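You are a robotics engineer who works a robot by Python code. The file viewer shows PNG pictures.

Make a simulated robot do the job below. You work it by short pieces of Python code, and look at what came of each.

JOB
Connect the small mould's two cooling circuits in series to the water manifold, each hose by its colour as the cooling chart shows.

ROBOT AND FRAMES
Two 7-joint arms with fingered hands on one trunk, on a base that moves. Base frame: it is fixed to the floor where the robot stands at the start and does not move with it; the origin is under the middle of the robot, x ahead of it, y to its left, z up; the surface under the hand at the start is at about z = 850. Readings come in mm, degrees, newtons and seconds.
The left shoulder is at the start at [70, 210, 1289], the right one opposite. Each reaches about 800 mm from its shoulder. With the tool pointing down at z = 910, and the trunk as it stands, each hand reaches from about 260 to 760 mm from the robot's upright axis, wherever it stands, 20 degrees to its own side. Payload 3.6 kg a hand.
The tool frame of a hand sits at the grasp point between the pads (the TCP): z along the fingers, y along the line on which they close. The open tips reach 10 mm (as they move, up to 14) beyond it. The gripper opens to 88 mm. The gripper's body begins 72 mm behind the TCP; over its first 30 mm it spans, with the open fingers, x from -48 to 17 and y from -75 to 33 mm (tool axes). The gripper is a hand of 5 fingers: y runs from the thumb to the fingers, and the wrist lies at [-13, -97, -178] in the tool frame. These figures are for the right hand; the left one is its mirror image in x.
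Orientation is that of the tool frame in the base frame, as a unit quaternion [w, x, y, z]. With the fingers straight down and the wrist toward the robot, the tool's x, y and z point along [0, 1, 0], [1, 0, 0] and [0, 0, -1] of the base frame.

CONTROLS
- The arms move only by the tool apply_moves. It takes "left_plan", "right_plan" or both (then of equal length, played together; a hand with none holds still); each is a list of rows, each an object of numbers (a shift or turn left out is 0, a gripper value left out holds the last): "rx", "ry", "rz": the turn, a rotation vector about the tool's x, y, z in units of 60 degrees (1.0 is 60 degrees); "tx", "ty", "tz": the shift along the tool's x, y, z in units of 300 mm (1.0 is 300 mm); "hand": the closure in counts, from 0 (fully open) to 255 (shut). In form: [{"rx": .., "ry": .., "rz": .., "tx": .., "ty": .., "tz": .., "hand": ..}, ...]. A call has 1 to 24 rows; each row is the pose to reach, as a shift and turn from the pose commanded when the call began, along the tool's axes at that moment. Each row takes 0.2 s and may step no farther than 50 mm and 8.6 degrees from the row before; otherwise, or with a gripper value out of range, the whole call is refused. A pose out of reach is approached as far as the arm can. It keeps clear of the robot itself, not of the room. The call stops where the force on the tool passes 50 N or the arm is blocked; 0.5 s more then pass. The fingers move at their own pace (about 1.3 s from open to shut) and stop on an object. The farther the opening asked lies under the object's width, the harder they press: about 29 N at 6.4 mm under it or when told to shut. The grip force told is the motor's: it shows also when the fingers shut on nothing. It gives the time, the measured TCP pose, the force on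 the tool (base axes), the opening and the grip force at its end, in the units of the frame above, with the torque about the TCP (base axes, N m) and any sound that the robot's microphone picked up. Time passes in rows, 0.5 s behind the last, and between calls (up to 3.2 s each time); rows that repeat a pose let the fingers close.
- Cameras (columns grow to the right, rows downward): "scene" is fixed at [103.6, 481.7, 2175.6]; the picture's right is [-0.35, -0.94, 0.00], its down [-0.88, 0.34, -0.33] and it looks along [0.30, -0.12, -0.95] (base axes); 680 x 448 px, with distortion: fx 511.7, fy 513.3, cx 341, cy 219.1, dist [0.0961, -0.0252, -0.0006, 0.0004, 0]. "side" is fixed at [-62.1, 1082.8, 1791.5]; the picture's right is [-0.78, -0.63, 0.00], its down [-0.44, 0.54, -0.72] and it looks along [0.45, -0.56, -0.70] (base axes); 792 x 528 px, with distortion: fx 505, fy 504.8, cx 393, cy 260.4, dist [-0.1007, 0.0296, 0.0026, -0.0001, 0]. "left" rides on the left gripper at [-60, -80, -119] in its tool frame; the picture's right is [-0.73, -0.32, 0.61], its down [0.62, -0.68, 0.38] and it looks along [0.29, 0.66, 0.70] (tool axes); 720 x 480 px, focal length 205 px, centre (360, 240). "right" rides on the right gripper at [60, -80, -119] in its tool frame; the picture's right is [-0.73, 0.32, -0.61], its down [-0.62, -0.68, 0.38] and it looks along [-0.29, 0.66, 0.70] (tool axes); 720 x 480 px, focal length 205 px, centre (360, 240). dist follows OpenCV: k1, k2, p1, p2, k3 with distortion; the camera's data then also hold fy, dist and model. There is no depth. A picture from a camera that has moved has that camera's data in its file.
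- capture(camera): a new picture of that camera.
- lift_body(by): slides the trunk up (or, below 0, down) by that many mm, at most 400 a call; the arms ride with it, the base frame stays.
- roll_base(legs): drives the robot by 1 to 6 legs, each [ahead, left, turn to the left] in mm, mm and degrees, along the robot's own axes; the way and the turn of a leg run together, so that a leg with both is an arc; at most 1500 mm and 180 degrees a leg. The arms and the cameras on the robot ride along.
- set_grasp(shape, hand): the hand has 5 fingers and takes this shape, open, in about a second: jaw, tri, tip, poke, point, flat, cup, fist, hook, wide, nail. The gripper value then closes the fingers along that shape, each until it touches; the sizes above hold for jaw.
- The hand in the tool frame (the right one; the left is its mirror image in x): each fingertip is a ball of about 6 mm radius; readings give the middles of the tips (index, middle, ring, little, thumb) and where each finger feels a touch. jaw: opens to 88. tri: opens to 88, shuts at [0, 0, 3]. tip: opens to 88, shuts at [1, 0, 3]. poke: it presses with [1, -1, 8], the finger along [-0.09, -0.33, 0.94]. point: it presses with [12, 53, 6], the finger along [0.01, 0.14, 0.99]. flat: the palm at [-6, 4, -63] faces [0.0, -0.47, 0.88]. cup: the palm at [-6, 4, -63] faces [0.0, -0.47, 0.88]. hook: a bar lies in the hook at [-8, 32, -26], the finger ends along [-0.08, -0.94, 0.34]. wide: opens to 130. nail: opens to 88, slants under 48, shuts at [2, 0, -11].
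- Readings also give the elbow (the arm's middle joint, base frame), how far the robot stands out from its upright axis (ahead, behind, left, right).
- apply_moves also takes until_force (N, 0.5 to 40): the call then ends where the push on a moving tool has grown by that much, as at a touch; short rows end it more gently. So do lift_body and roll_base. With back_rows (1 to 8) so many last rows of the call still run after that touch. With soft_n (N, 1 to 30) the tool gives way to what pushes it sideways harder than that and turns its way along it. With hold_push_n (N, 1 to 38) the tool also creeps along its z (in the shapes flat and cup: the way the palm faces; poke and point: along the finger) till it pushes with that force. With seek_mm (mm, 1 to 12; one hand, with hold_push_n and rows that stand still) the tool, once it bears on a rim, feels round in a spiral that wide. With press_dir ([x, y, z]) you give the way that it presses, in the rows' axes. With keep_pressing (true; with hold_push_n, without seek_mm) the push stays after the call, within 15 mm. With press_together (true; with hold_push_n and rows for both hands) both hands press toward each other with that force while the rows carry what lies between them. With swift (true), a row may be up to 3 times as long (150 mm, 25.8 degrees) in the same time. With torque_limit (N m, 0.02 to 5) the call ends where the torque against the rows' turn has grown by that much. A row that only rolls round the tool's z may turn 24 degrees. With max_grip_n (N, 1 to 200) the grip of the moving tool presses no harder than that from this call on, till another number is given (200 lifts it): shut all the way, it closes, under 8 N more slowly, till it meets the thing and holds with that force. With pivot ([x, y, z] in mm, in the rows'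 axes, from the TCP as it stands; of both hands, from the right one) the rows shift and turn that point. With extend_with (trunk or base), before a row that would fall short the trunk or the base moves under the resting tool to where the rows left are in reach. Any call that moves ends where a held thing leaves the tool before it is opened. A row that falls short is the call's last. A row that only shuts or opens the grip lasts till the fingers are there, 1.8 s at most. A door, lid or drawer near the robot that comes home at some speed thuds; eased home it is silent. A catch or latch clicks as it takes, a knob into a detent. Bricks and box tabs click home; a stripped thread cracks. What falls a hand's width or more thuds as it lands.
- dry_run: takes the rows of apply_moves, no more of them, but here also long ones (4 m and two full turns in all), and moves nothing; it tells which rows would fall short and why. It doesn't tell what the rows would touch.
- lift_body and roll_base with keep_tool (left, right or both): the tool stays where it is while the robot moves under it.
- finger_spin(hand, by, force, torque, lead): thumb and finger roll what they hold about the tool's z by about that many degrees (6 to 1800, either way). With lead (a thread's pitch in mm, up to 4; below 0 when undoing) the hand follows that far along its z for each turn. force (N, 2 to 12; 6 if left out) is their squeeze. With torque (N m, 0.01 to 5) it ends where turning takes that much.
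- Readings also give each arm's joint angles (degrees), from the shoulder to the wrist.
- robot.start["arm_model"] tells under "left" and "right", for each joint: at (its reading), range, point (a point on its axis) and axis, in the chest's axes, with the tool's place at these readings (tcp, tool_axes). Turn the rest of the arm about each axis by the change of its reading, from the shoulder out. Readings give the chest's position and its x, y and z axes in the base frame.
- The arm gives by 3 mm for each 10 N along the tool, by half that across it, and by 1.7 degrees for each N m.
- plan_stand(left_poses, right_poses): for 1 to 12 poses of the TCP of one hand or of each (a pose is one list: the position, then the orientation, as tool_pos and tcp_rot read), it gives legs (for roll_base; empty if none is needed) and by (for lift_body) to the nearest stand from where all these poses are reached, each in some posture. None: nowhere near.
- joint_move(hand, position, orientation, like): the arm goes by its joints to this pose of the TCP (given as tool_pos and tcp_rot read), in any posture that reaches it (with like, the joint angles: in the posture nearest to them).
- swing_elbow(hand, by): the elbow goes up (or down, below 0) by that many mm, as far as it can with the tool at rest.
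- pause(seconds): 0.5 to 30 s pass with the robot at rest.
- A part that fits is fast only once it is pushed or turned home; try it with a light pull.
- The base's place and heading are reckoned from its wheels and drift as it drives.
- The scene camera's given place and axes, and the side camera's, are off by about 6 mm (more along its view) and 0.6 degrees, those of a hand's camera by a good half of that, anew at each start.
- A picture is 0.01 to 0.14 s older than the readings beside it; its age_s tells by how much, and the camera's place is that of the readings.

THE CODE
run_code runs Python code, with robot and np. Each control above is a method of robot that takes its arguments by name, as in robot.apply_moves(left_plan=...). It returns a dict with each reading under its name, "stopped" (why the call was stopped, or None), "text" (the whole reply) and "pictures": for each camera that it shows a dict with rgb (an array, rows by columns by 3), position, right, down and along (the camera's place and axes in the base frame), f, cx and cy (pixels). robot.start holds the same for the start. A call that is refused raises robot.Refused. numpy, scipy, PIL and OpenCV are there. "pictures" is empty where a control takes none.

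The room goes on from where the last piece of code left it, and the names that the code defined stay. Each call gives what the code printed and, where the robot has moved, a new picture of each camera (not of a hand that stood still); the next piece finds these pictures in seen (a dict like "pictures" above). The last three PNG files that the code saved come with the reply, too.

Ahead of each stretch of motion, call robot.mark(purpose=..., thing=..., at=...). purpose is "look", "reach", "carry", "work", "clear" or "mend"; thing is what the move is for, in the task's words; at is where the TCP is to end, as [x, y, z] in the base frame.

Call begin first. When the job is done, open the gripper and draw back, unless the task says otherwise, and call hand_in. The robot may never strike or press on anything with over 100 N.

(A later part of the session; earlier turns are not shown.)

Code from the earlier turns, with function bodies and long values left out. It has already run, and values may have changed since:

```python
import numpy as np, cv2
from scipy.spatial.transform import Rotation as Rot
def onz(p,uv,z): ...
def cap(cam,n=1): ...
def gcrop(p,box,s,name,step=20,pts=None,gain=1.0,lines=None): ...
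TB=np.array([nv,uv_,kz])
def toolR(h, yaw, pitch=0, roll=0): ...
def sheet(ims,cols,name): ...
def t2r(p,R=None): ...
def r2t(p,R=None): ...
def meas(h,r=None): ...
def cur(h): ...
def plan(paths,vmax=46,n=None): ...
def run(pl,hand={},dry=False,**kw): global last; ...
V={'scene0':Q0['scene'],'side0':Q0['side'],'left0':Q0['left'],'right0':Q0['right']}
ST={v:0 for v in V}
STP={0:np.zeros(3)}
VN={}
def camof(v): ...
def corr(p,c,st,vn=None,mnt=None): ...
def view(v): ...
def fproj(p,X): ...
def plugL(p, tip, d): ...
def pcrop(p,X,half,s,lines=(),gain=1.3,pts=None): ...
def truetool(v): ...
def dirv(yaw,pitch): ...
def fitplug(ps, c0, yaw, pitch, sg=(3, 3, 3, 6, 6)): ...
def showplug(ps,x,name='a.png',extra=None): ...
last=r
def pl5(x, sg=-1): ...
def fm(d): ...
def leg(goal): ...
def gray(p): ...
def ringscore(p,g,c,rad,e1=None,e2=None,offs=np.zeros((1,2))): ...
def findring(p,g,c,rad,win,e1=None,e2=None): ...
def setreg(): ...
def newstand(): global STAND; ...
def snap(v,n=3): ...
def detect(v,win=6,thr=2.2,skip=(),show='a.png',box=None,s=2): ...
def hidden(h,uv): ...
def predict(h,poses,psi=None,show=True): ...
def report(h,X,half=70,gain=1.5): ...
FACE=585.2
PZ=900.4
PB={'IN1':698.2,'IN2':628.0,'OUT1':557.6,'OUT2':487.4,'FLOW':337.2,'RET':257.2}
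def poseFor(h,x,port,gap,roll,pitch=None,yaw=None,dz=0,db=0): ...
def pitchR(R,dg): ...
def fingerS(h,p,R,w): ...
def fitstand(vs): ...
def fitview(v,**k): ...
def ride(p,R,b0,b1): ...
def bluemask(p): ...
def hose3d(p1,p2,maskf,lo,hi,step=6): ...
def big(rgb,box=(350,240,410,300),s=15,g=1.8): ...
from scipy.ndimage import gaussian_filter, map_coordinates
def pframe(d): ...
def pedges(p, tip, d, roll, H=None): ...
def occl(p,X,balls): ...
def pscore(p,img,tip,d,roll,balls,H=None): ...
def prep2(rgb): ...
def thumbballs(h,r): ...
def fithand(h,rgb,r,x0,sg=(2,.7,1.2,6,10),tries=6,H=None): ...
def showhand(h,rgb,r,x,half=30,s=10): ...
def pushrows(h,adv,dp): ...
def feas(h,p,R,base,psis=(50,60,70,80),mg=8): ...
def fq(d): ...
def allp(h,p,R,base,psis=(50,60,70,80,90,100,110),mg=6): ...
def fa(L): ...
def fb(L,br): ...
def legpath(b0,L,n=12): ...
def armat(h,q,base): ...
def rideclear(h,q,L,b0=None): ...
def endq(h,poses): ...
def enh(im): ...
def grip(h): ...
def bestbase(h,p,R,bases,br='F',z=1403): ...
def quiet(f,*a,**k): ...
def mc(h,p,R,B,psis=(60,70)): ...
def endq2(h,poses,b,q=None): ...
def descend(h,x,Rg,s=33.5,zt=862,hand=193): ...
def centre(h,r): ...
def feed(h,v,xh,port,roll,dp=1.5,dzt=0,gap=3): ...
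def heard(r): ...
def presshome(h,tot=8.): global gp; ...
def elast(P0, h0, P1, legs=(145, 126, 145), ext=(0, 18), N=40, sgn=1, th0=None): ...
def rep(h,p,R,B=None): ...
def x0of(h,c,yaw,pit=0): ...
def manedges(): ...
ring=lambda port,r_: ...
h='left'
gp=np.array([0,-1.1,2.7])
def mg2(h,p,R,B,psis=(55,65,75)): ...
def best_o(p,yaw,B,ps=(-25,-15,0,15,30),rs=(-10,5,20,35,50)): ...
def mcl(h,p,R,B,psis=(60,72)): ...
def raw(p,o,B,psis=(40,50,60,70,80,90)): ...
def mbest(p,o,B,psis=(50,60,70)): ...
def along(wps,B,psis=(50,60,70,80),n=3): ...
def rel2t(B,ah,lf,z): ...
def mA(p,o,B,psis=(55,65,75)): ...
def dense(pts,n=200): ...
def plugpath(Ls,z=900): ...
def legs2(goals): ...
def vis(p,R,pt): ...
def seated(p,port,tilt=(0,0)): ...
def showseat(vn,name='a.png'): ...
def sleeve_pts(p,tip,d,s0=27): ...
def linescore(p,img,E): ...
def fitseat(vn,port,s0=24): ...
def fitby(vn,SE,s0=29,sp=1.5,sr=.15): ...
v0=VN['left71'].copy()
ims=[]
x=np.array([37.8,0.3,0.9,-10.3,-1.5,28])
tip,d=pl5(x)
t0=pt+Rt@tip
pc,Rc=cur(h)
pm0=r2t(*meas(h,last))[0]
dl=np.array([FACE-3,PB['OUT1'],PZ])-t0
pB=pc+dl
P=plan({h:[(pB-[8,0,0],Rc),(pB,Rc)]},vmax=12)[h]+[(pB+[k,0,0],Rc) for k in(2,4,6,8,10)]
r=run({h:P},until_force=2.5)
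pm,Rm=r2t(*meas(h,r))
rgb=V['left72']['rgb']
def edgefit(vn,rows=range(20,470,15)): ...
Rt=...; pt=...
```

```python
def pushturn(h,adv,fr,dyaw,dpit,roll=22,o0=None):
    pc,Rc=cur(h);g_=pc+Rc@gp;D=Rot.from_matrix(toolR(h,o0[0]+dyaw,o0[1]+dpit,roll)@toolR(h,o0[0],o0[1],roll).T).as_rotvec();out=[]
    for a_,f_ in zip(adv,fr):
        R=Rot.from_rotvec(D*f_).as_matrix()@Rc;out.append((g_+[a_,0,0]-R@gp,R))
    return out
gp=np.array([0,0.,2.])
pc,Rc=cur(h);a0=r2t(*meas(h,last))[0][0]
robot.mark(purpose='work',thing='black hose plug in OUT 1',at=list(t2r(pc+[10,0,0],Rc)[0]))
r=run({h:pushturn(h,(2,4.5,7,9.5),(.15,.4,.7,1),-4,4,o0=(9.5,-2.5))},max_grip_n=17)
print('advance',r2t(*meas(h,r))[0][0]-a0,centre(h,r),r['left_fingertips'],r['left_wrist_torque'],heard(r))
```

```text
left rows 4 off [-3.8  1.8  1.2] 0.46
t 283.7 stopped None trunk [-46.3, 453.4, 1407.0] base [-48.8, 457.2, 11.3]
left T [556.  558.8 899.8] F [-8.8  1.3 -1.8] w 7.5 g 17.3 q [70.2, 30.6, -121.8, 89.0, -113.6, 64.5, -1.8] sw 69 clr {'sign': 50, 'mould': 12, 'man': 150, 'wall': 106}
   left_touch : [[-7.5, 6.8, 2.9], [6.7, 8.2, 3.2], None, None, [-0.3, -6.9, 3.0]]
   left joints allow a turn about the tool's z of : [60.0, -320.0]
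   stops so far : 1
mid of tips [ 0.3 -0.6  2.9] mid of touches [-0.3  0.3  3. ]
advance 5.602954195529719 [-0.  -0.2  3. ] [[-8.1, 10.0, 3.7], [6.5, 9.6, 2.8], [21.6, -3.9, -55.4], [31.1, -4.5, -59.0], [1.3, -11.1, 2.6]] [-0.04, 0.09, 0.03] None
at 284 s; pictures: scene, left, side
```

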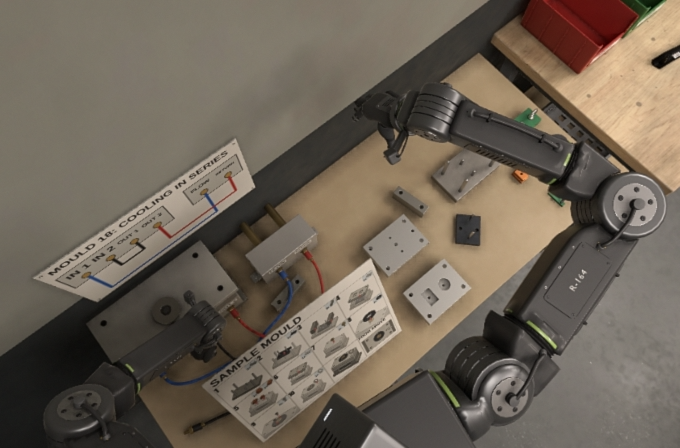

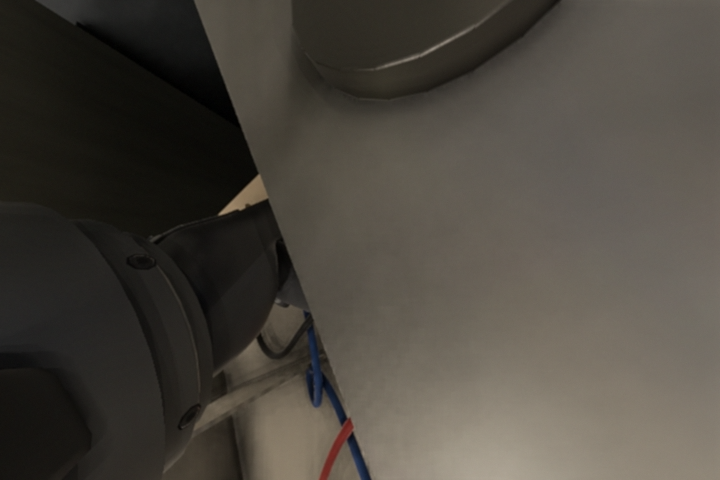

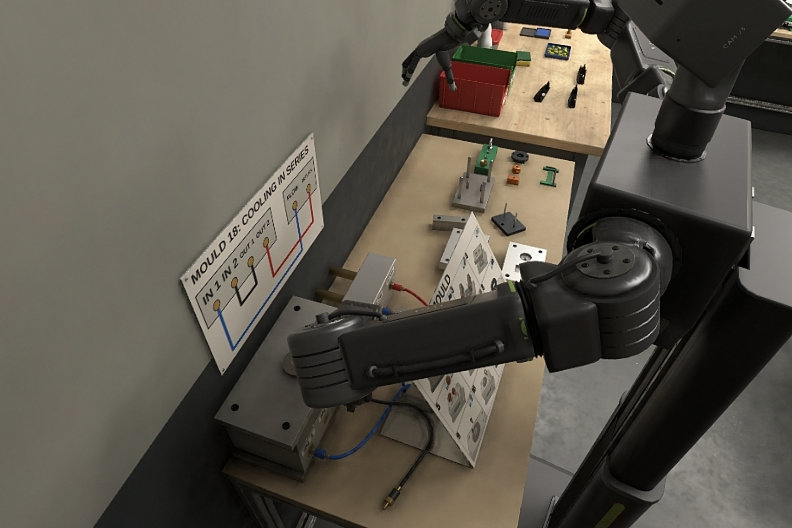

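```python
P=[(p_+[0,-1.5*f_,-.5*f_],R_) for (p_,R_),f_ in zip(pushrows(h,(2.5,5,7.5,10,12),(0,)*5),(.3,.6,.8,1,1))]
r=run({h:P},max_grip_n=23)
print('advance',r2t(*meas(h,r))[0][0]-a0,centre(h,r),r['left_fingertips'],r['left_wrist_torque'],heard(r))
```

```text
left rows 5 off [-12.1   2.2   1.9] 0.97
t 285.1 stopped None trunk [-51.0, 454.0, 1407.2] base [-48.9, 457.2, 11.3]
left T [559.7 557.8 900. ] F [-26.1   3.3  -1.5] w 4.1 g 22.9 q [69.9, 29.7, -121.2, 86.3, -111.7, 64.5, -4.2] sw 69 clr {'sign': 54, 'mould': 8, 'man': 148, 'wall': 102}
   left_touch : [[-12.6, 7.5, 4.7], [8.7, 9.7, 2.9], None, None, [3.6, -5.9, 2.3]]
   left joints allow a turn about the tool's z of : [60.0, -320.0]
   stops so far : 1
mid of tips [1.8 0.9 2.8] mid of touches [0.8 1.3 3. ]
advance 9.303165229546266 [1.3 1.1 2.9] [[-13.1, 10.2, 4.8], [10.2, 11.1, 3.8], [21.6, -3.9, -55.4], [31.1, -4.5, -59.0], [5.1, -8.8, 1.3]] [-0.1, 0.16, 0.23] None
at 285 s; pictures: scene, left, side
```

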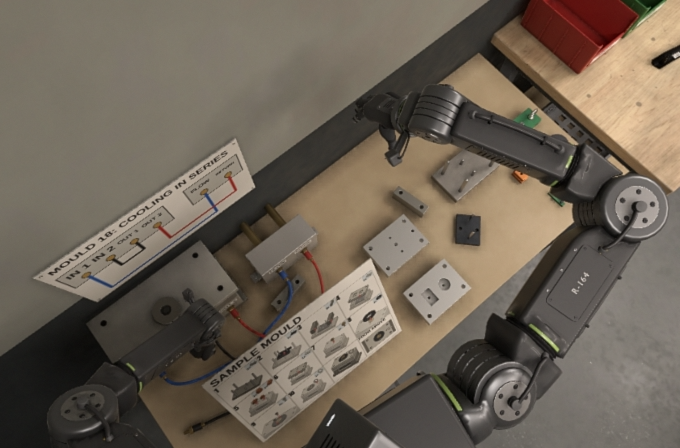

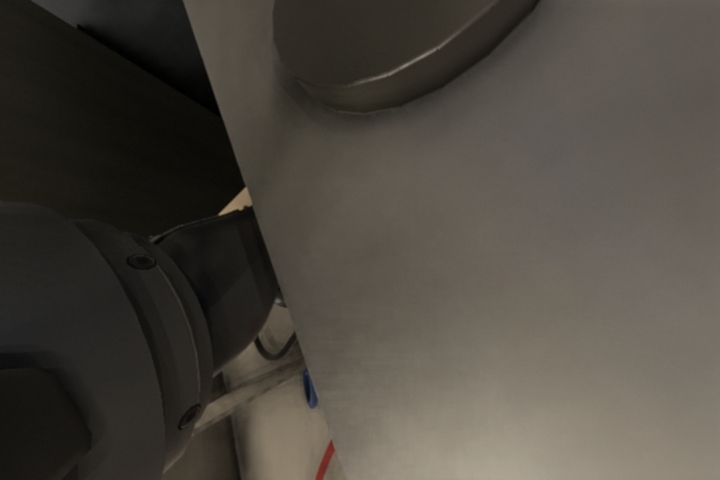

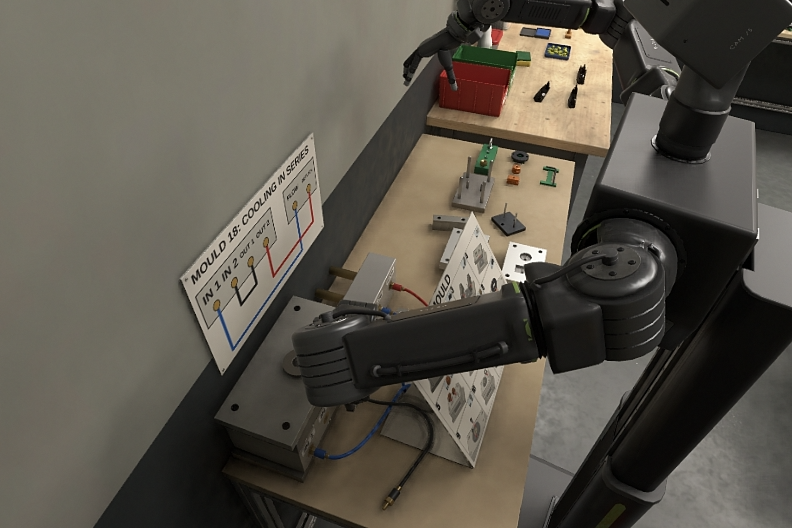

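```python
pc,Rc=cur(h)
r=run({h:[(pc+[0,-k,0],Rc) for k in(1.2,2.4,3.5)]})
print('advance',r2t(*meas(h,r))[0][0]-a0,centre(h,r),r['left_fingertips'],r['left_wrist_torque'],heard(r))
pm,Rm=r2t(*meas(h,last));print([ (pm+Rm@np.array(f)).round(1).tolist() for f in r['left_fingertips']])
```

```text
left rows 3 off [-11.8   4.3   0.6] 1.07
t 286.0 stopped None trunk [-50.9, 454.2, 1405.9] base [-48.8, 457.3, 11.3]
left T [560.  556.4 898.7] F [-26.6   9.9  -1. ] w 4.1 g 22.9 q [69.8, 29.4, -121.1, 86.0, -111.6, 64.7, -4.1] sw 69 clr {'sign': 53, 'mould': 7, 'man': 146, 'wall': 101}
   left_touch : [[-12.7, 6.4, 3.6], [9.2, 10.3, 3.1], None, None, [4.4, -4.6, 2.8]]
   left joints allow a turn about the tool's z of : [60.0, -320.0]
   stops so far : 1
mid of tips [1.8 0.9 2.8] mid of touches [1.3 1.9 3.1]
advance 9.633392160338076 [1.6 1.4 2.9] [[-13.1, 10.2, 4.8], [10.2, 11.1, 3.8], [21.6, -3.9, -55.4], [31.1, -4.5, -59.0], [5.1, -8.8, 1.3]] [-0.05, 0.23, 0.3] None
[[572.2, 565.6, 890.6], [548.9, 564.1, 891.0], [536.2, 570.7, 951.4], [526.6, 570.4, 954.9], [555.9, 547.2, 900.7]]
at 286 s; pictures: scene, side
```

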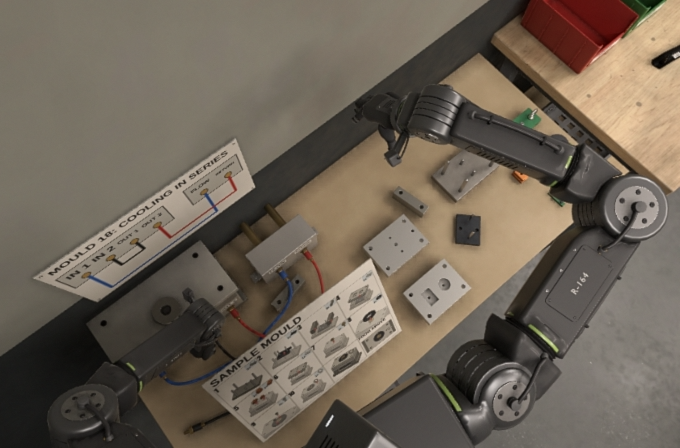

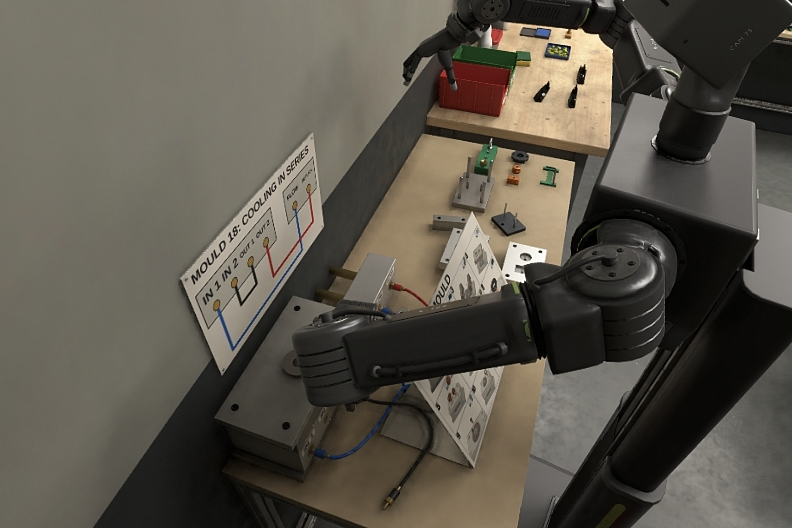

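```python
def sockmom(r,da=.030):
    F=TB@np.array(r[h+'_contact_force']);T_=TB@np.array(r[h+'_wrist_torque']);M=T_-np.cross([da,0,0],F);print('F',F.round(1),'moment at socket',M.round(2).tolist());return F,M
sockmom(last)
pc,Rc=cur(h)
r=run({h:[(pc+[0,.3*k,k],Rc) for k in(1,2,3)]})
print('advance',r2t(*meas(h,r))[0][0]-a0,centre(h,r),r['left_fingertips'],heard(r));sockmom(r)
```

```text
F [-26.6   9.9  -1. ] moment at socket [0.03, 0.2, 0.0]
left rows 3 off [-7.9  2.9 -0. ] 1.07
t 286.9 stopped None trunk [-48.3, 455.1, 1406.0] base [-48.7, 457.3, 11.3]
left T [564.  555.8 901.1] F [-20.5   8.6  -3.9] w 4.1 g 23.2 q [70.1, 29.6, -121.0, 86.3, -111.5, 64.9, -4.1] sw 69 clr {'sign': 58, 'mould': 3, 'man': 146, 'wall': 97}
   left_touch : [[-12.2, 8.0, 4.2], [8.5, 10.3, 2.3], None, None, [2.8, -5.2, 1.8]]
   left joints allow a turn about the tool's z of : [60.0, -320.0]
   heard : snap
   stops so far : 1
mid of tips [0.7 1.4 3.1] mid of touches [0.5 2.  2.5]
advance 13.567077988902838 [0.6 1.7 2.8] [[-14.3, 10.7, 4.2], [10.2, 11.1, 3.8], [21.6, -3.9, -55.4], [31.1, -4.5, -59.0], [3.4, -8.1, 2.2]] snap
F [-20.5   8.6  -3.9] moment at socket [0.01, 0.17, 0.0]
at 287 s; pictures: scene, right, left, side
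```

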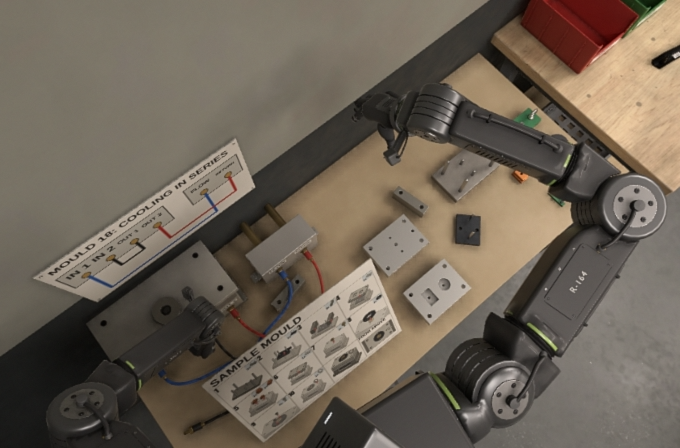

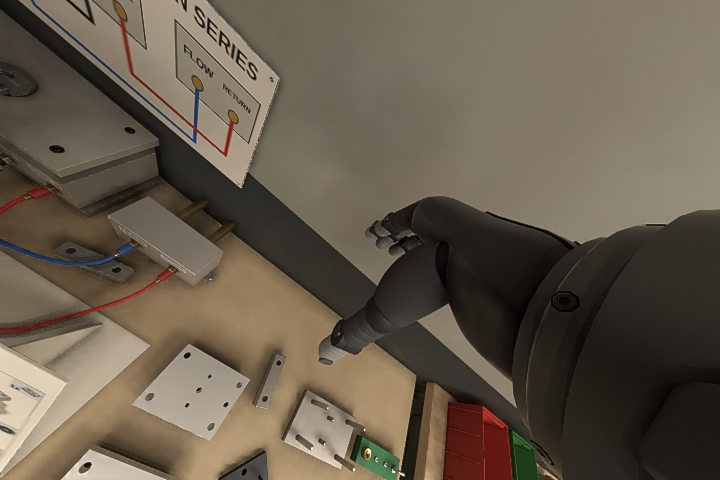

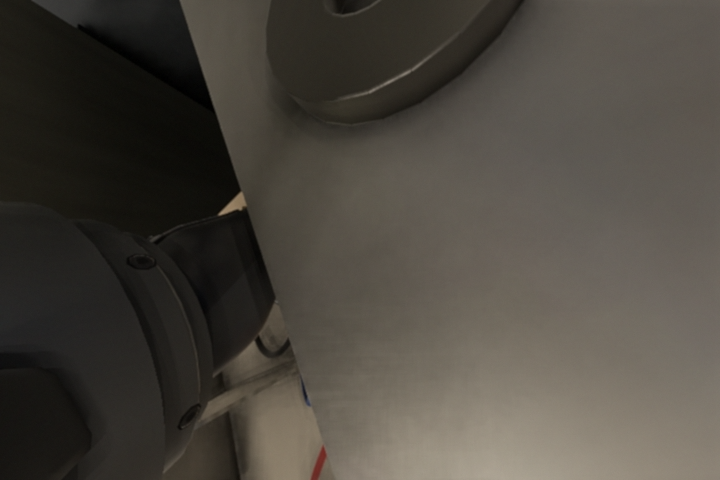

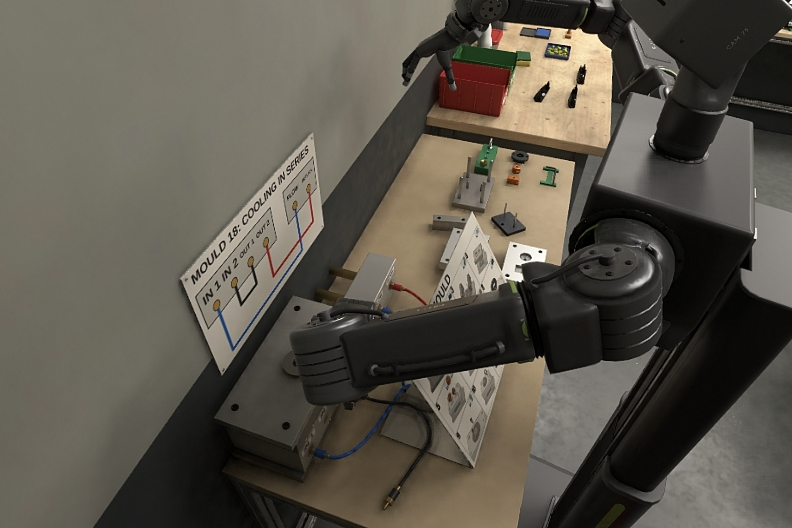

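```python
pc,Rc=cur(h)
P=[(pc+[-k,3.5*f_,-1.5*f_],Rc) for k,f_ in zip((4,9,13,15),(.4,.85,1,1))]
robot.mark(purpose='work',thing='black hose plug in OUT 1 (light pull)',at=list(t2r(*P[-1])[0]))
r=run({h:P},max_grip_n=14)
print('advance',r2t(*meas(h,r))[0][0]-a0,centre(h,r),r['left_fingertips'],heard(r));sockmom(r)
pD=cap('side',3);pS=cap('scene',3);cD=corr(pD,'side',None);cS=corr(pS,'scene',None)
xB=fitplug([cD,cS],[409,707,859],78,0,sg=(8,8,.7,8,1));showplug([cD,cS],xB,'a.png')
gcrop(pD,(300,370,480,528),6,'b.png',step=20,gain=1.5)
```

```text
left rows 4 off [ 2.3 -0.6  2.7] 0.09
t 288.1 stopped None trunk [-41.5, 453.7, 1406.3] base [-48.5, 457.3, 11.3]
left T [559.1 555.7 902.3] F [ 4.  -0.  -0.3] w 3.4 g 14.2 q [70.2, 30.8, -121.5, 89.4, -114.2, 64.6, -1.4] sw 70 clr {'sign': 53, 'mould': 10, 'man': 147, 'wall': 104}
   left_touch : [[-8.1, 8.2, 4.3], [5.0, 8.7, 3.2], None, None, [-1.0, -7.0, 2.5]]
   left joints allow a turn about the tool's z of : [60.0, -320.0]
   stops so far : 1
mid of tips [-0.6 -0.5  4.2] mid of touches [-1.3  0.7  3.1]
advance 8.721770664828455 [-0.9  0.1  3.6] [[-8.9, 10.9, 5.9], [7.2, 8.9, 4.7], [21.6, -3.9, -55.4], [31.1, -4.5, -59.0], [-0.4, -10.8, 3.0]] None
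F [ 4.  -0.  -0.3] moment at socket [-0.02, 0.01, -0.02]
plug [419.1 708.7 858.5  78.1  -0. ] 75.9
at 288 s; pictures: scene, left, side, a.png, b.png
```

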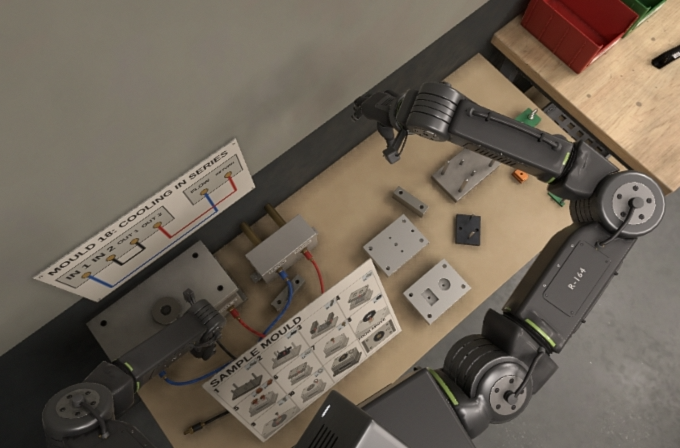

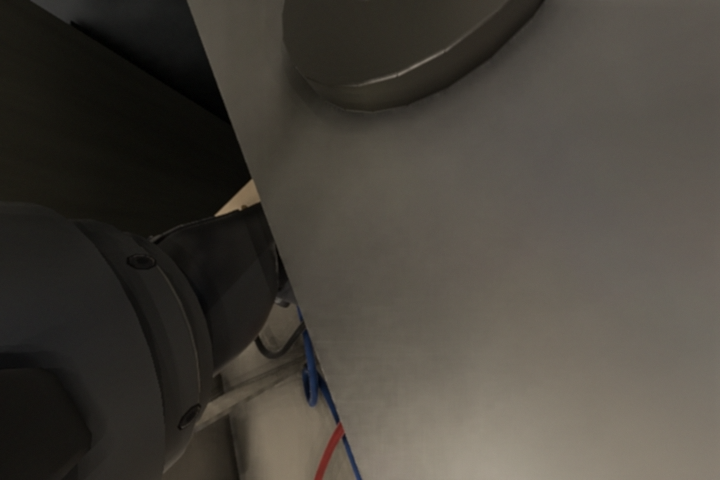

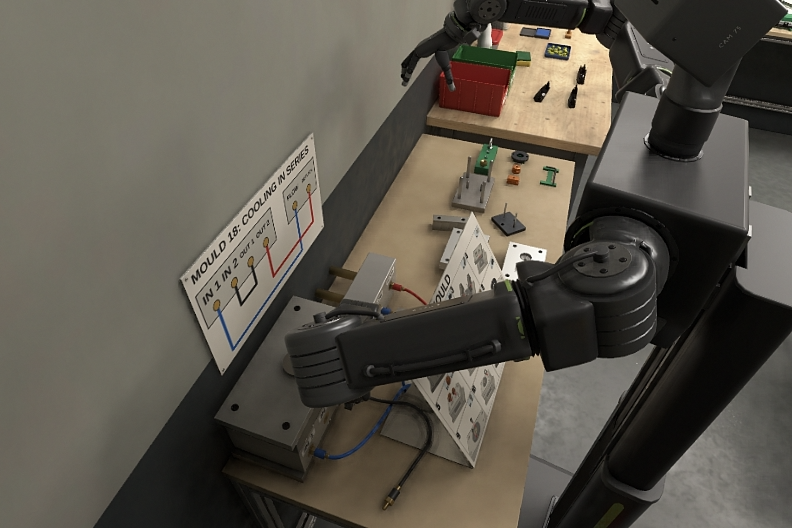

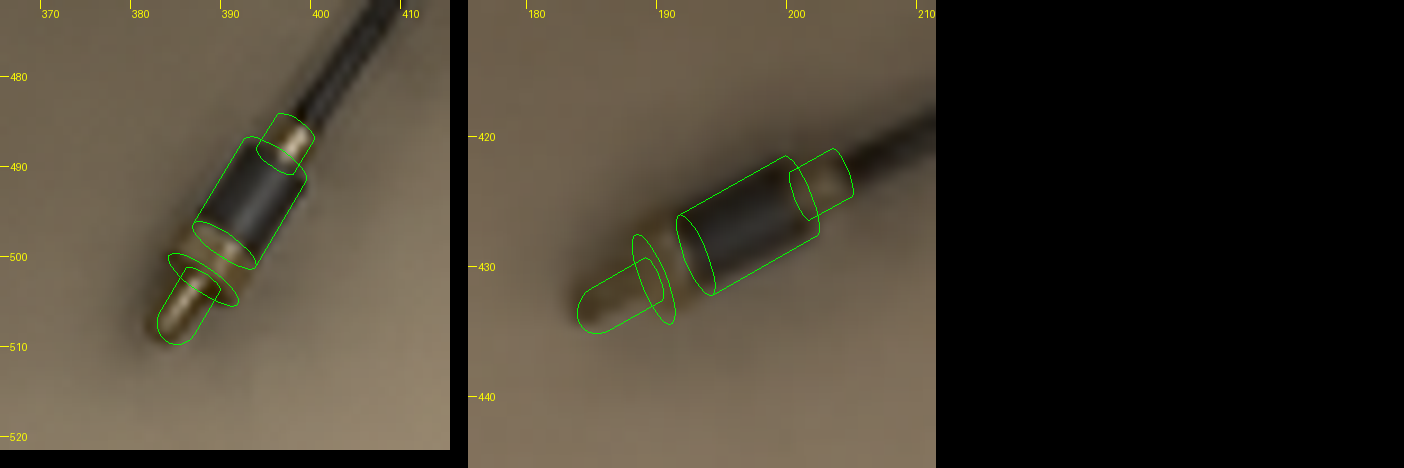

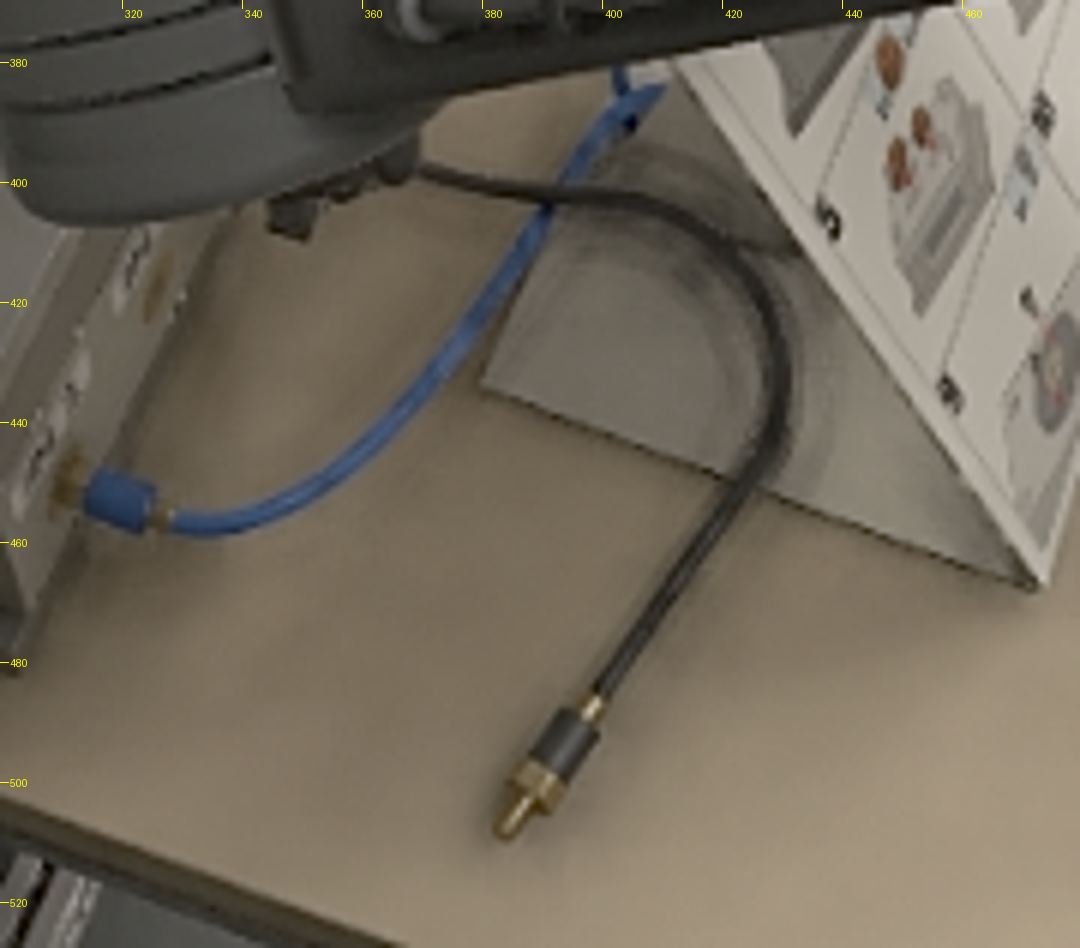

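```python
pc,Rc=cur(h)
r=run({h:[(pc+[-2.5,0,0],Rc)]});sockmom(r);print(centre(h,r))
pc,Rc=cur(h);off=np.array([-1.5,-1.5,-1.])
yawB=78;Rg=toolR(h,yawB,2.5,3)
cB=np.array([419.1,708.7,859])-4.*dirv(yawB,0);g=cB-Rg@np.array([0,-1,2.5])+[0,0,18]+off
W7=[(pc+[-2,1,22],Rc),(np.array([535,600,962.]),toolR(h,12,0,27)),(np.array([495,680,965.]),toolR(h,38,1,22)),(g+[12,3,48],toolR(h,70,2.5,8)),(g,Rg)]
P=plan({h:W7},vmax=40)[h];print(len(P));predict(h,P)
```

```text
left rows 1 off [ 4.3 -0.7  3. ] 0.27
t 288.8 stopped None trunk [-40.8, 455.1, 1407.6] base [-48.7, 457.3, 11.3]
left T [558.6 555.5 902.6] F [9.4 0.5 0. ] w 3.6 g 14.0 q [70.3, 30.9, -121.6, 90.1, -114.7, 64.8, -0.7] sw 70 clr {'sign': 53, 'mould': 10, 'man': 147, 'wall': 105}
   left_touch : [[-8.8, 7.7, 4.1], [7.6, 7.4, 2.6], None, None, [-1.1, -6.9, 3.1]]
   left joints allow a turn about the tool's z of : [50.0, -320.0]
   stops so far : 1
F [9.4 0.5 0. ] moment at socket [-0.03, 0.0, -0.06]
mid of tips [-1.1 -0.5  3.7] mid of touches [-0.9  0.3  3.2]
[-1.  -0.1  3.5]
15
0 [553.2 556.8 914.8] 70 [  71.3   32.2 -121.4   92.8 -114.4   66.    -0.2] 15 arm 54 {'sign': 48, 'mould': 16, 'man': 151, 'wall': 110}
1 [547.2 568.2 941.6] 66 [  77.7   35.8 -125.9   99.8 -111.7   63.6    3. ] 17 arm 62 {'sign': 47, 'mould': 23, 'man': 170, 'wall': 115}
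2 [535.9 598.  961.7] 62 [  83.4   42.7 -130.8  107.  -111.1   59.5    4.9] 16 arm 68 {'sign': 39, 'mould': 37, 'man': 207, 'wall': 125}
3 [525.8 622.  963.3] 62 [  83.3   46.8 -131.   109.4 -111.7   60.6    9.3] 16 arm 68 {'sign': 32, 'mould': 46, 'man': 231, 'wall': 134}
4 [516.4 645.1 964.3] 62 [  83.    50.6 -130.9  111.1 -112.    61.9   13.5] 16 arm 71 {'sign': 32, 'mould': 54, 'man': 255, 'wall': 143}
5 [506.9 665.  964.8] 62 [  82.4   53.9 -130.8  112.4 -112.1   63.    17.8] 16 arm 76 {'sign': 35, 'mould': 62, 'man': 276, 'wall': 152}
6 [496.6 678.7 965. ] 62 [  81.9   56.1 -130.6  113.6 -111.8   64.    22.9] 16 arm 78 {'sign': 37, 'mould': 69, 'man': 292, 'wall': 163}
7 [485.  686.6 963.9] 62 [  81.3   56.7 -130.4  113.7 -109.5   65.4   27.3] 16 arm 78 {'sign': 37, 'mould': 76, 'man': 301, 'wall': 171}
8 [471.9 693.7 960.1] 62 [  79.8   57.  -129.8  113.3 -107.1   66.6   31.5] 14 arm 75 {'sign': 36, 'mould': 84, 'man': 307, 'wall': 182}
9 [458.2 699.5 953.5] 62 [  77.5   57.1 -128.7  112.3 -104.9   67.3   35.6] 14 arm 71 {'sign': 32, 'mould': 84, 'man': 308, 'wall': 192}
10 [444.9 703.8 944.5] 62 [  74.6   56.9 -127.2  110.7 -102.7   67.6   39.6] 13 arm 66 {'sign': 28, 'mould': 82, 'man': 304, 'wall': 203}
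11 [433.  706.1 933.2] 62 [  71.2   56.2 -125.5  108.3 -100.2   67.6   43.2] 13 arm 60 {'sign': 26, 'mould': 80, 'man': 298, 'wall': 206}
12 [423.2 706.  915.1] 62 [  66.7   54.5 -122.9  103.6  -96.7   67.2   44.9] 14 arm 56 {'sign': 29, 'mould': 75, 'man': 287, 'wall': 202}
13 [418.  704.5 890.9] 58 [  65.4   50.2 -125.8   97.2  -91.4   63.3   44.2] 18 arm 57 {'sign': 40, 'mould': 67, 'man': 275, 'wall': 198}
14 [415.6 703.4 878.4] 58 [  62.7   48.8 -124.3   93.8  -89.8   63.    43.4] 18 arm 60 {'sign': 47, 'mould': 57, 'man': 270, 'wall': 196}
at 289 s; pictures: scene, side
```

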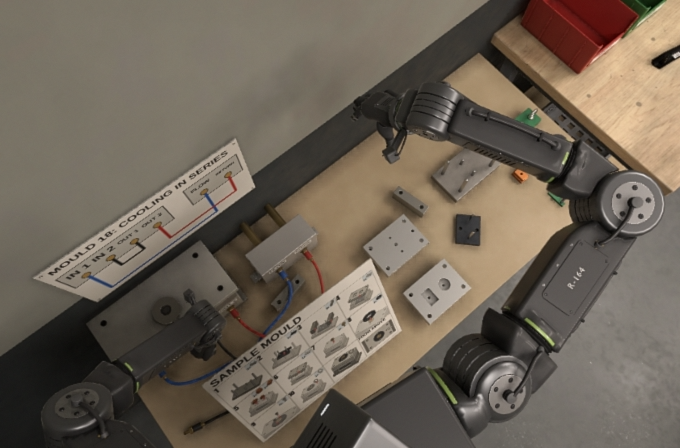

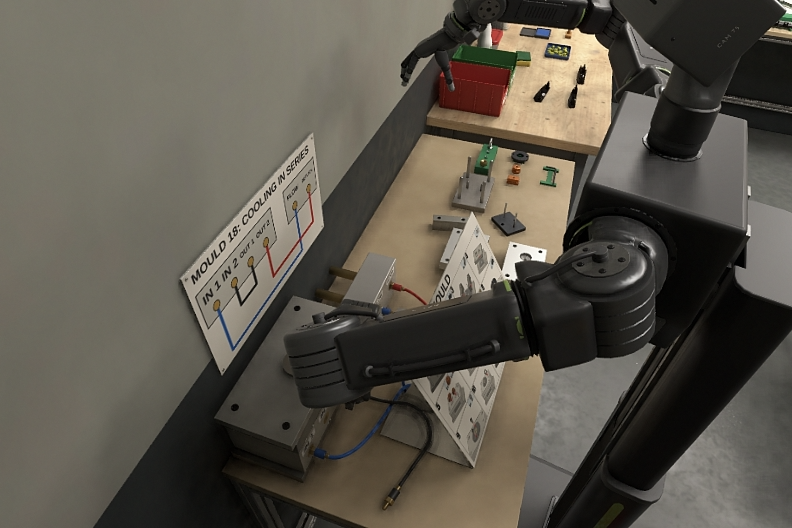

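```python
W7=[(pc+[1,-5,22],Rc),(np.array([543,585,958.]),toolR(h,11,0,27)),(np.array([500,680,962.]),toolR(h,38,1,22)),(g+[14,5,46],toolR(h,70,2.5,8)),(g,Rg)]
P=[(pc+[3.5,0,0],Rc),(pc+[3.5,-.5,2],Rc)]+plan({h:W7},vmax=40)[h];print(len(P),predict(h,P,show=False))
robot.mark(purpose='reach',thing='black hose, free plug',at=list(t2r(g-[0,0,17],Rg)[0]))
r=run({h:P},hand={h:[180]*6+[184]*(len(P)-6)},max_grip_n=7.5)
v=snap('left73');rgb=V['left73']['rgb']
x0=x0of(h,np.array([419.1,708.7,859])+off,78);print(x0)
x=fithand(h,rgb,last,x0,sg=(4,3,1.2,5,1.5),tries=6)
pm,Rm=r2t(*meas(h,last));tip,d=pl5(x);print('dir',(Rm@d).round(3).tolist(),'sleeve',pm+Rm@(tip-32*d))
showhand(h,rgb,last,x,half=40,s=10).save('/tmp/a.png')
```

```text
17 28.480092668920832
left rows 17 off [-0.8  1.1 -0.8] 0.31
t 293.3 stopped None trunk [-44.6, 455.4, 1406.2] base [-48.8, 457.3, 11.3]
left T [414.8 704.5 877.6] F [-0.7  0.1 -0.1] w 23.9 g 0.0 q [60.3, 50.1, -119.8, 94.2, -92.1, 65.9, 44.0] sw 62 clr {'sign': 47, 'mould': 57, 'man': 270, 'wall': 197}
   left joints allow a turn about the tool's z of : [90.0, -230.0]
   stops so far : 1
[34.3 -1.2 19.7  0.   2.8]
   [35.8, -3.1, 19.4, -2.0, 1.7] 56 427.7 tip [-35.8  -4.3  20.5]
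   [35.8, -3.1, 19.4, -1.7, 2.2] 55 427.2 tip [-35.7  -4.2  20.7]
   [36.0, -2.9, 18.6, -3.0, 2.2] 1 424.0 tip [-35.9  -4.7  20. ]
dir [0.241, 0.97, 0.021] sleeve [419.9 708.3 858.5]
at 293 s; pictures: scene, left, side, a.png
```

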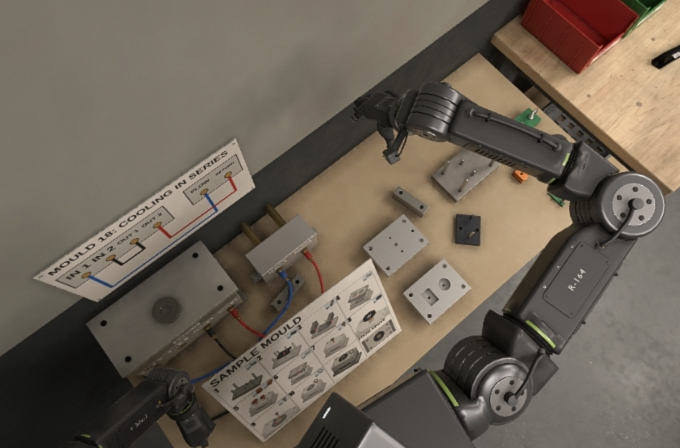

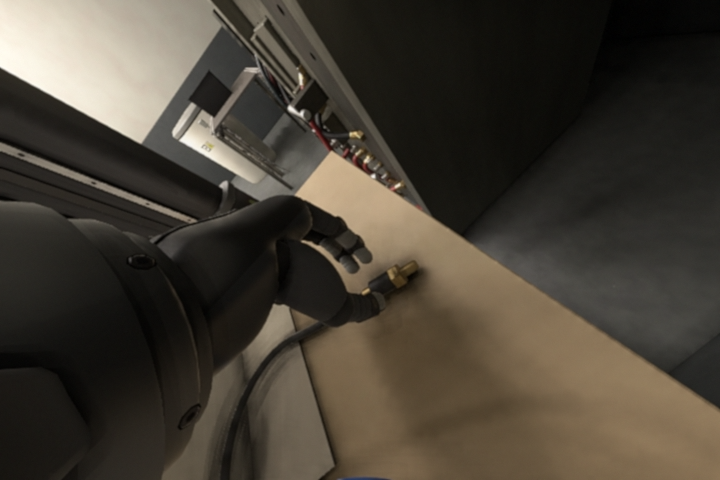

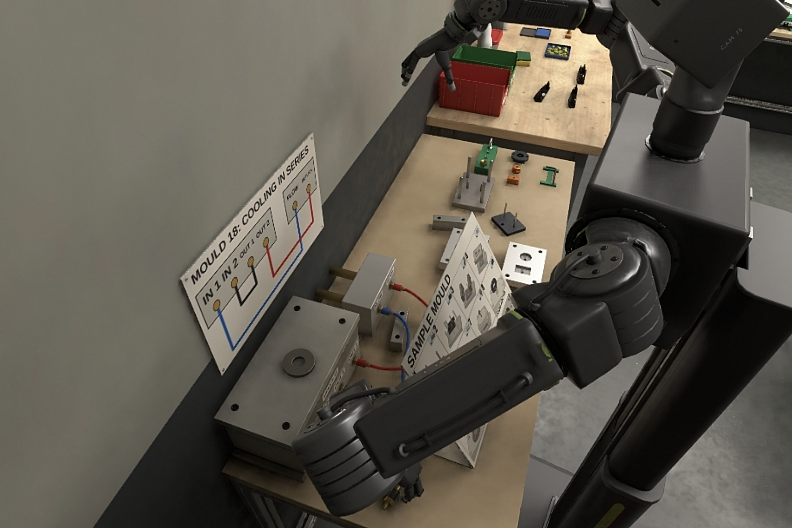

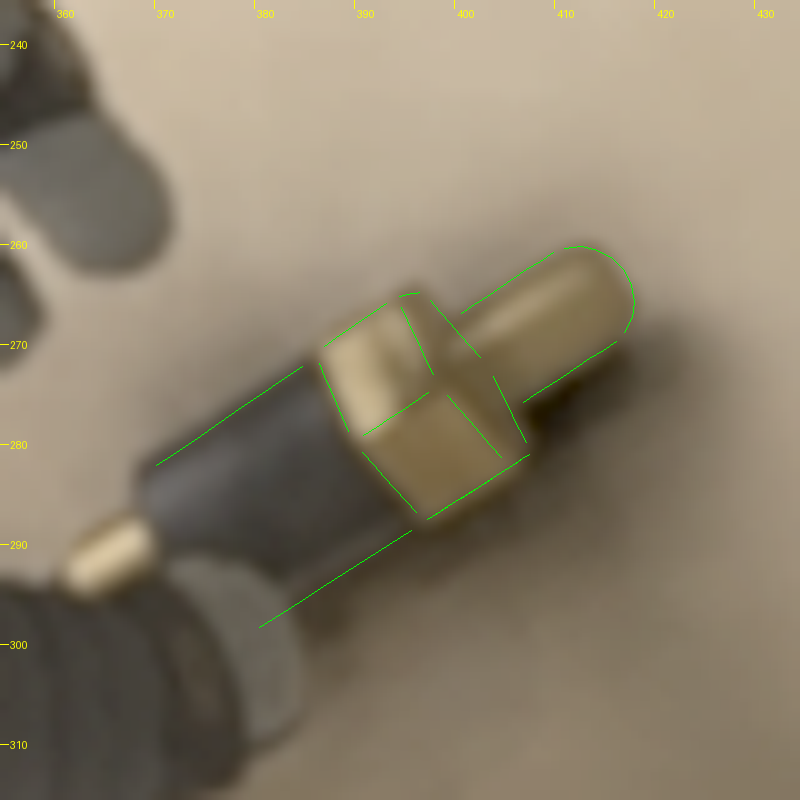

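```python
x=np.array([35.8,-3.1,19.4,-1.9,2.0,56]);Rg=toolR(h,76.5,3,3)
r=descend(h,x,Rg,s=34.5,hand=193)
pm,Rm=r2t(*meas(h,last));print([ (pm+Rm@np.array(f)).round(1).tolist() for f in r['left_fingertips']],r.get('left_touch'))
v=snap('left74');rgb=V['left74']['rgb']
x=fithand(h,rgb,last,[34.5,-1,2.5,0,2],sg=(3,2,1.2,5,1.5),tries=4)
showhand(h,rgb,last,x,half=40,s=10).save('/tmp/a.png')
```

```text
plug [419.3 705.8 858.4] yaw 76.1 pitch 0.9
left rows 8 off [0.2 0.3 4. ] 0.2
t 295.8 stopped stopped in row 8 (left hand): the force on the tool changed by as much as was asked; the commanded pose now lies on the row's line, as far along as the tool got trunk [-44.3, 455.3, 1406.2] base [-48.8, 457.3, 11.3]
left T [418.8 705.7 861.4] F [-0.6  0.   1. ] w 22.2 g 0.0 q [58.4, 47.7, -119.9, 90.1, -92.5, 65.0, 41.8] sw 61 clr {'sign': 53, 'mould': 48, 'man': 262, 'wall': 194}
   left_touch : [None, [10.9, 14.9, 9.9], None, None, None]
   left joints allow a turn about the tool's z of : [90.0, -280.0]
   stops so far : 1
   stopped in row 8 (left hand) : the force on the tool changed by as much as was asked; the commanded pose now lies on the row's line, as far along as the tool got
[[405.4, 716.0, 857.5], [401.7, 702.8, 857.1], [417.1, 681.4, 906.0], [415.7, 673.0, 910.9], [435.0, 702.0, 859.6]] [None, [10.9, 14.9, 9.9], None, None, None]
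   [34.5, -2.1, 1.9, 0.1, 1.4] 59 413.0 tip [-34.5  -2.    2.7]
   [34.5, -2.0, 1.9, 0.1, 1.4] 59 413.0 tip [-34.5  -2.    2.8]
   [34.2, -1.4, 3.1, -0.0, 1.0] 59 408.5 tip [-34.2  -1.4   3.6]
at 296 s; pictures: scene, left, side, a.png
```

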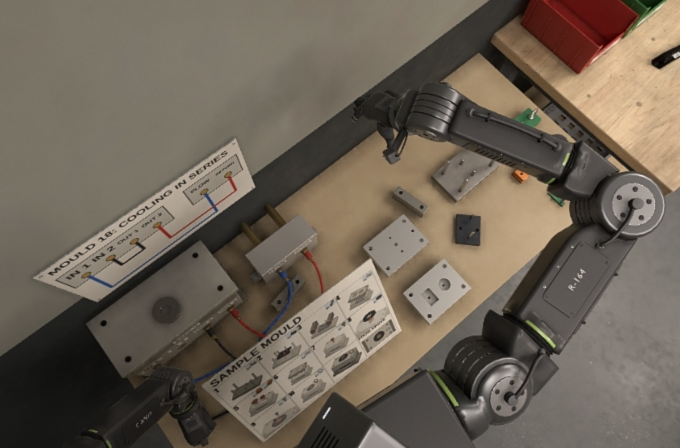

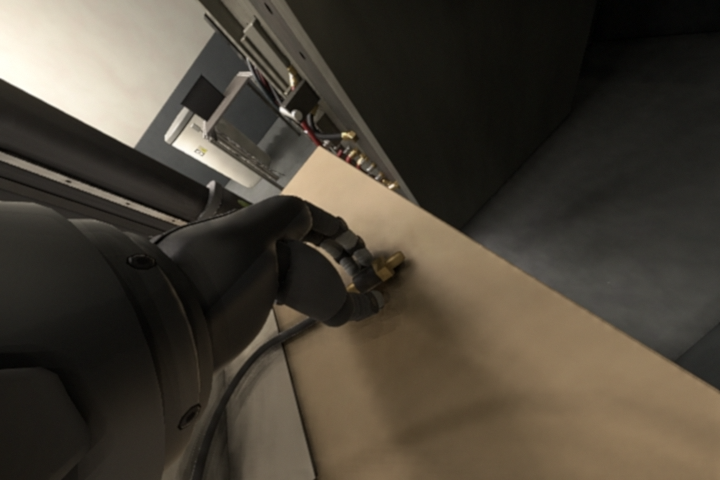

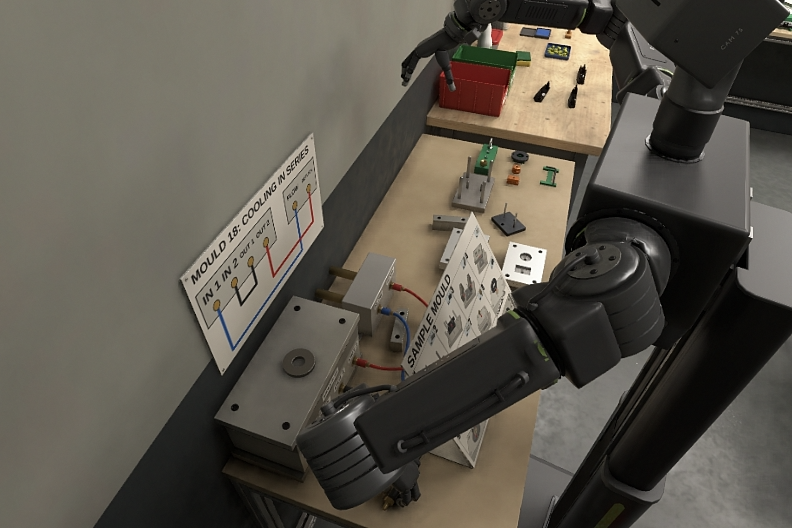

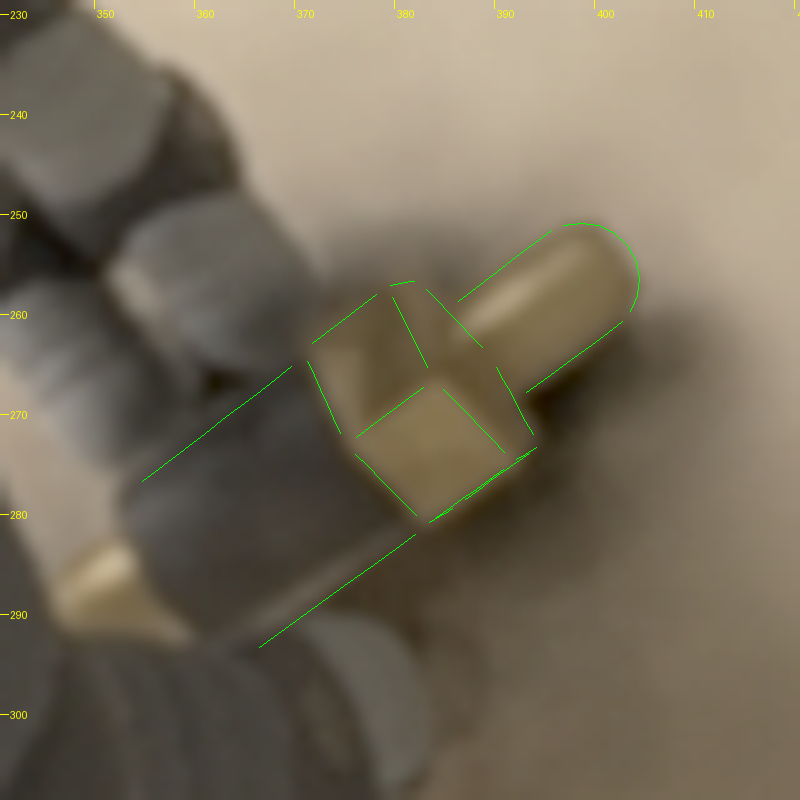

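```python
pc,Rc=cur(h)
r=run({h:[(pc-[0,0,.3],Rc)]*2},hold_push_n=2)
pm,Rm=r2t(*meas(h,last));print([ (pm+Rm@np.array(f)).round(1).tolist() for f in r['left_fingertips']],r.get('left_touch'))
if r.get('left_touch') and any(t is not None for t in r['left_touch']):
    pc,Rc=cur(h)
    r=run({h:[(pc-[0,0,.7],Rc)]*3},hand={h:255},max_grip_n=7.5)
    c_=centre(h,r);print(c_,r['left_fingertips'])
    v=snap('left75');rgb=V['left75']['rgb']
    x=fithand(h,rgb,last,[34.5,c_[1] if c_ is not None else -1.5,2,0,2],sg=(3,.7,1.2,5,3),tries=4)
    showhand(h,rgb,last,x,half=40,s=10).save('/tmp/a.png')
```

```text
left rows 2 off [-0.1  0.1  0.5] 0.0
t 296.4 stopped None trunk [-44.5, 455.2, 1406.2] base [-48.7, 457.3, 11.3]
left T [418.7 705.8 861.6] F [-0.9  0.7  0.5] w 22.5 g 0.1 q [58.4, 47.7, -119.9, 90.1, -92.5, 65.0, 41.8] sw 61 clr {'sign': 53, 'mould': 48, 'man': 262, 'wall': 195}
   left_touch : [None, [11.3, 14.5, 9.8], None, None, None]
   left joints allow a turn about the tool's z of : [90.0, -280.0]
   stops so far : 1
[[405.4, 716.1, 857.7], [401.7, 702.9, 857.3], [417.0, 681.6, 906.2], [415.6, 673.2, 911.1], [434.9, 702.1, 859.8]] [None, [11.3, 14.5, 9.8], None, None, None]
left rows 3 off [-0.8 -0.1  0.5] 0.0
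t 297.9 stopped None trunk [-44.7, 455.2, 1406.2] base [-48.7, 457.3, 11.3]
left T [417.9 705.7 861.4] F [ 1.7 -0.5  2.5] w 13.1 g 7.4 q [58.3, 47.6, -119.9, 90.1, -92.6, 64.9, 41.9] sw 61 clr {'sign': 52, 'mould': 49, 'man': 262, 'wall': 195}
   left_mean force : [0.07, 0.35, 2.95]
   left_touch : [[-7.3, 8.5, 2.6], [7.6, 8.2, 2.0], None, None, [0.0, -8.8, 4.0]]
   right_mean force : [0.26, 0.31, 0.08]
   left joints allow a turn about the tool's z of : [90.0, -280.0]
   stops so far : 1
mid of tips [ 0.7 -1.4  3.1] mid of touches [ 0.1 -0.2  3.1]
[ 0.4 -0.8  3.1] [[-6.4, 12.2, 3.4], [8.2, 10.9, 3.1], [21.1, -5.4, -51.3], [30.1, -6.8, -57.1], [0.5, -14.3, 2.9]]
   [34.5, -1.4, 2.3, 0.0, -1.3] 10 407.2 tip [-34.5  -1.4   1.5]
   [34.2, -1.1, 2.9, 0.8, -0.5] 9 406.3 tip [-34.2  -0.6   2.6]
   [34.4, -1.6, 3.2, 1.1, -1.9] 1 376.3 tip [-34.4  -0.9   2. ]
at 298 s; pictures: scene, left, side, a.png
```

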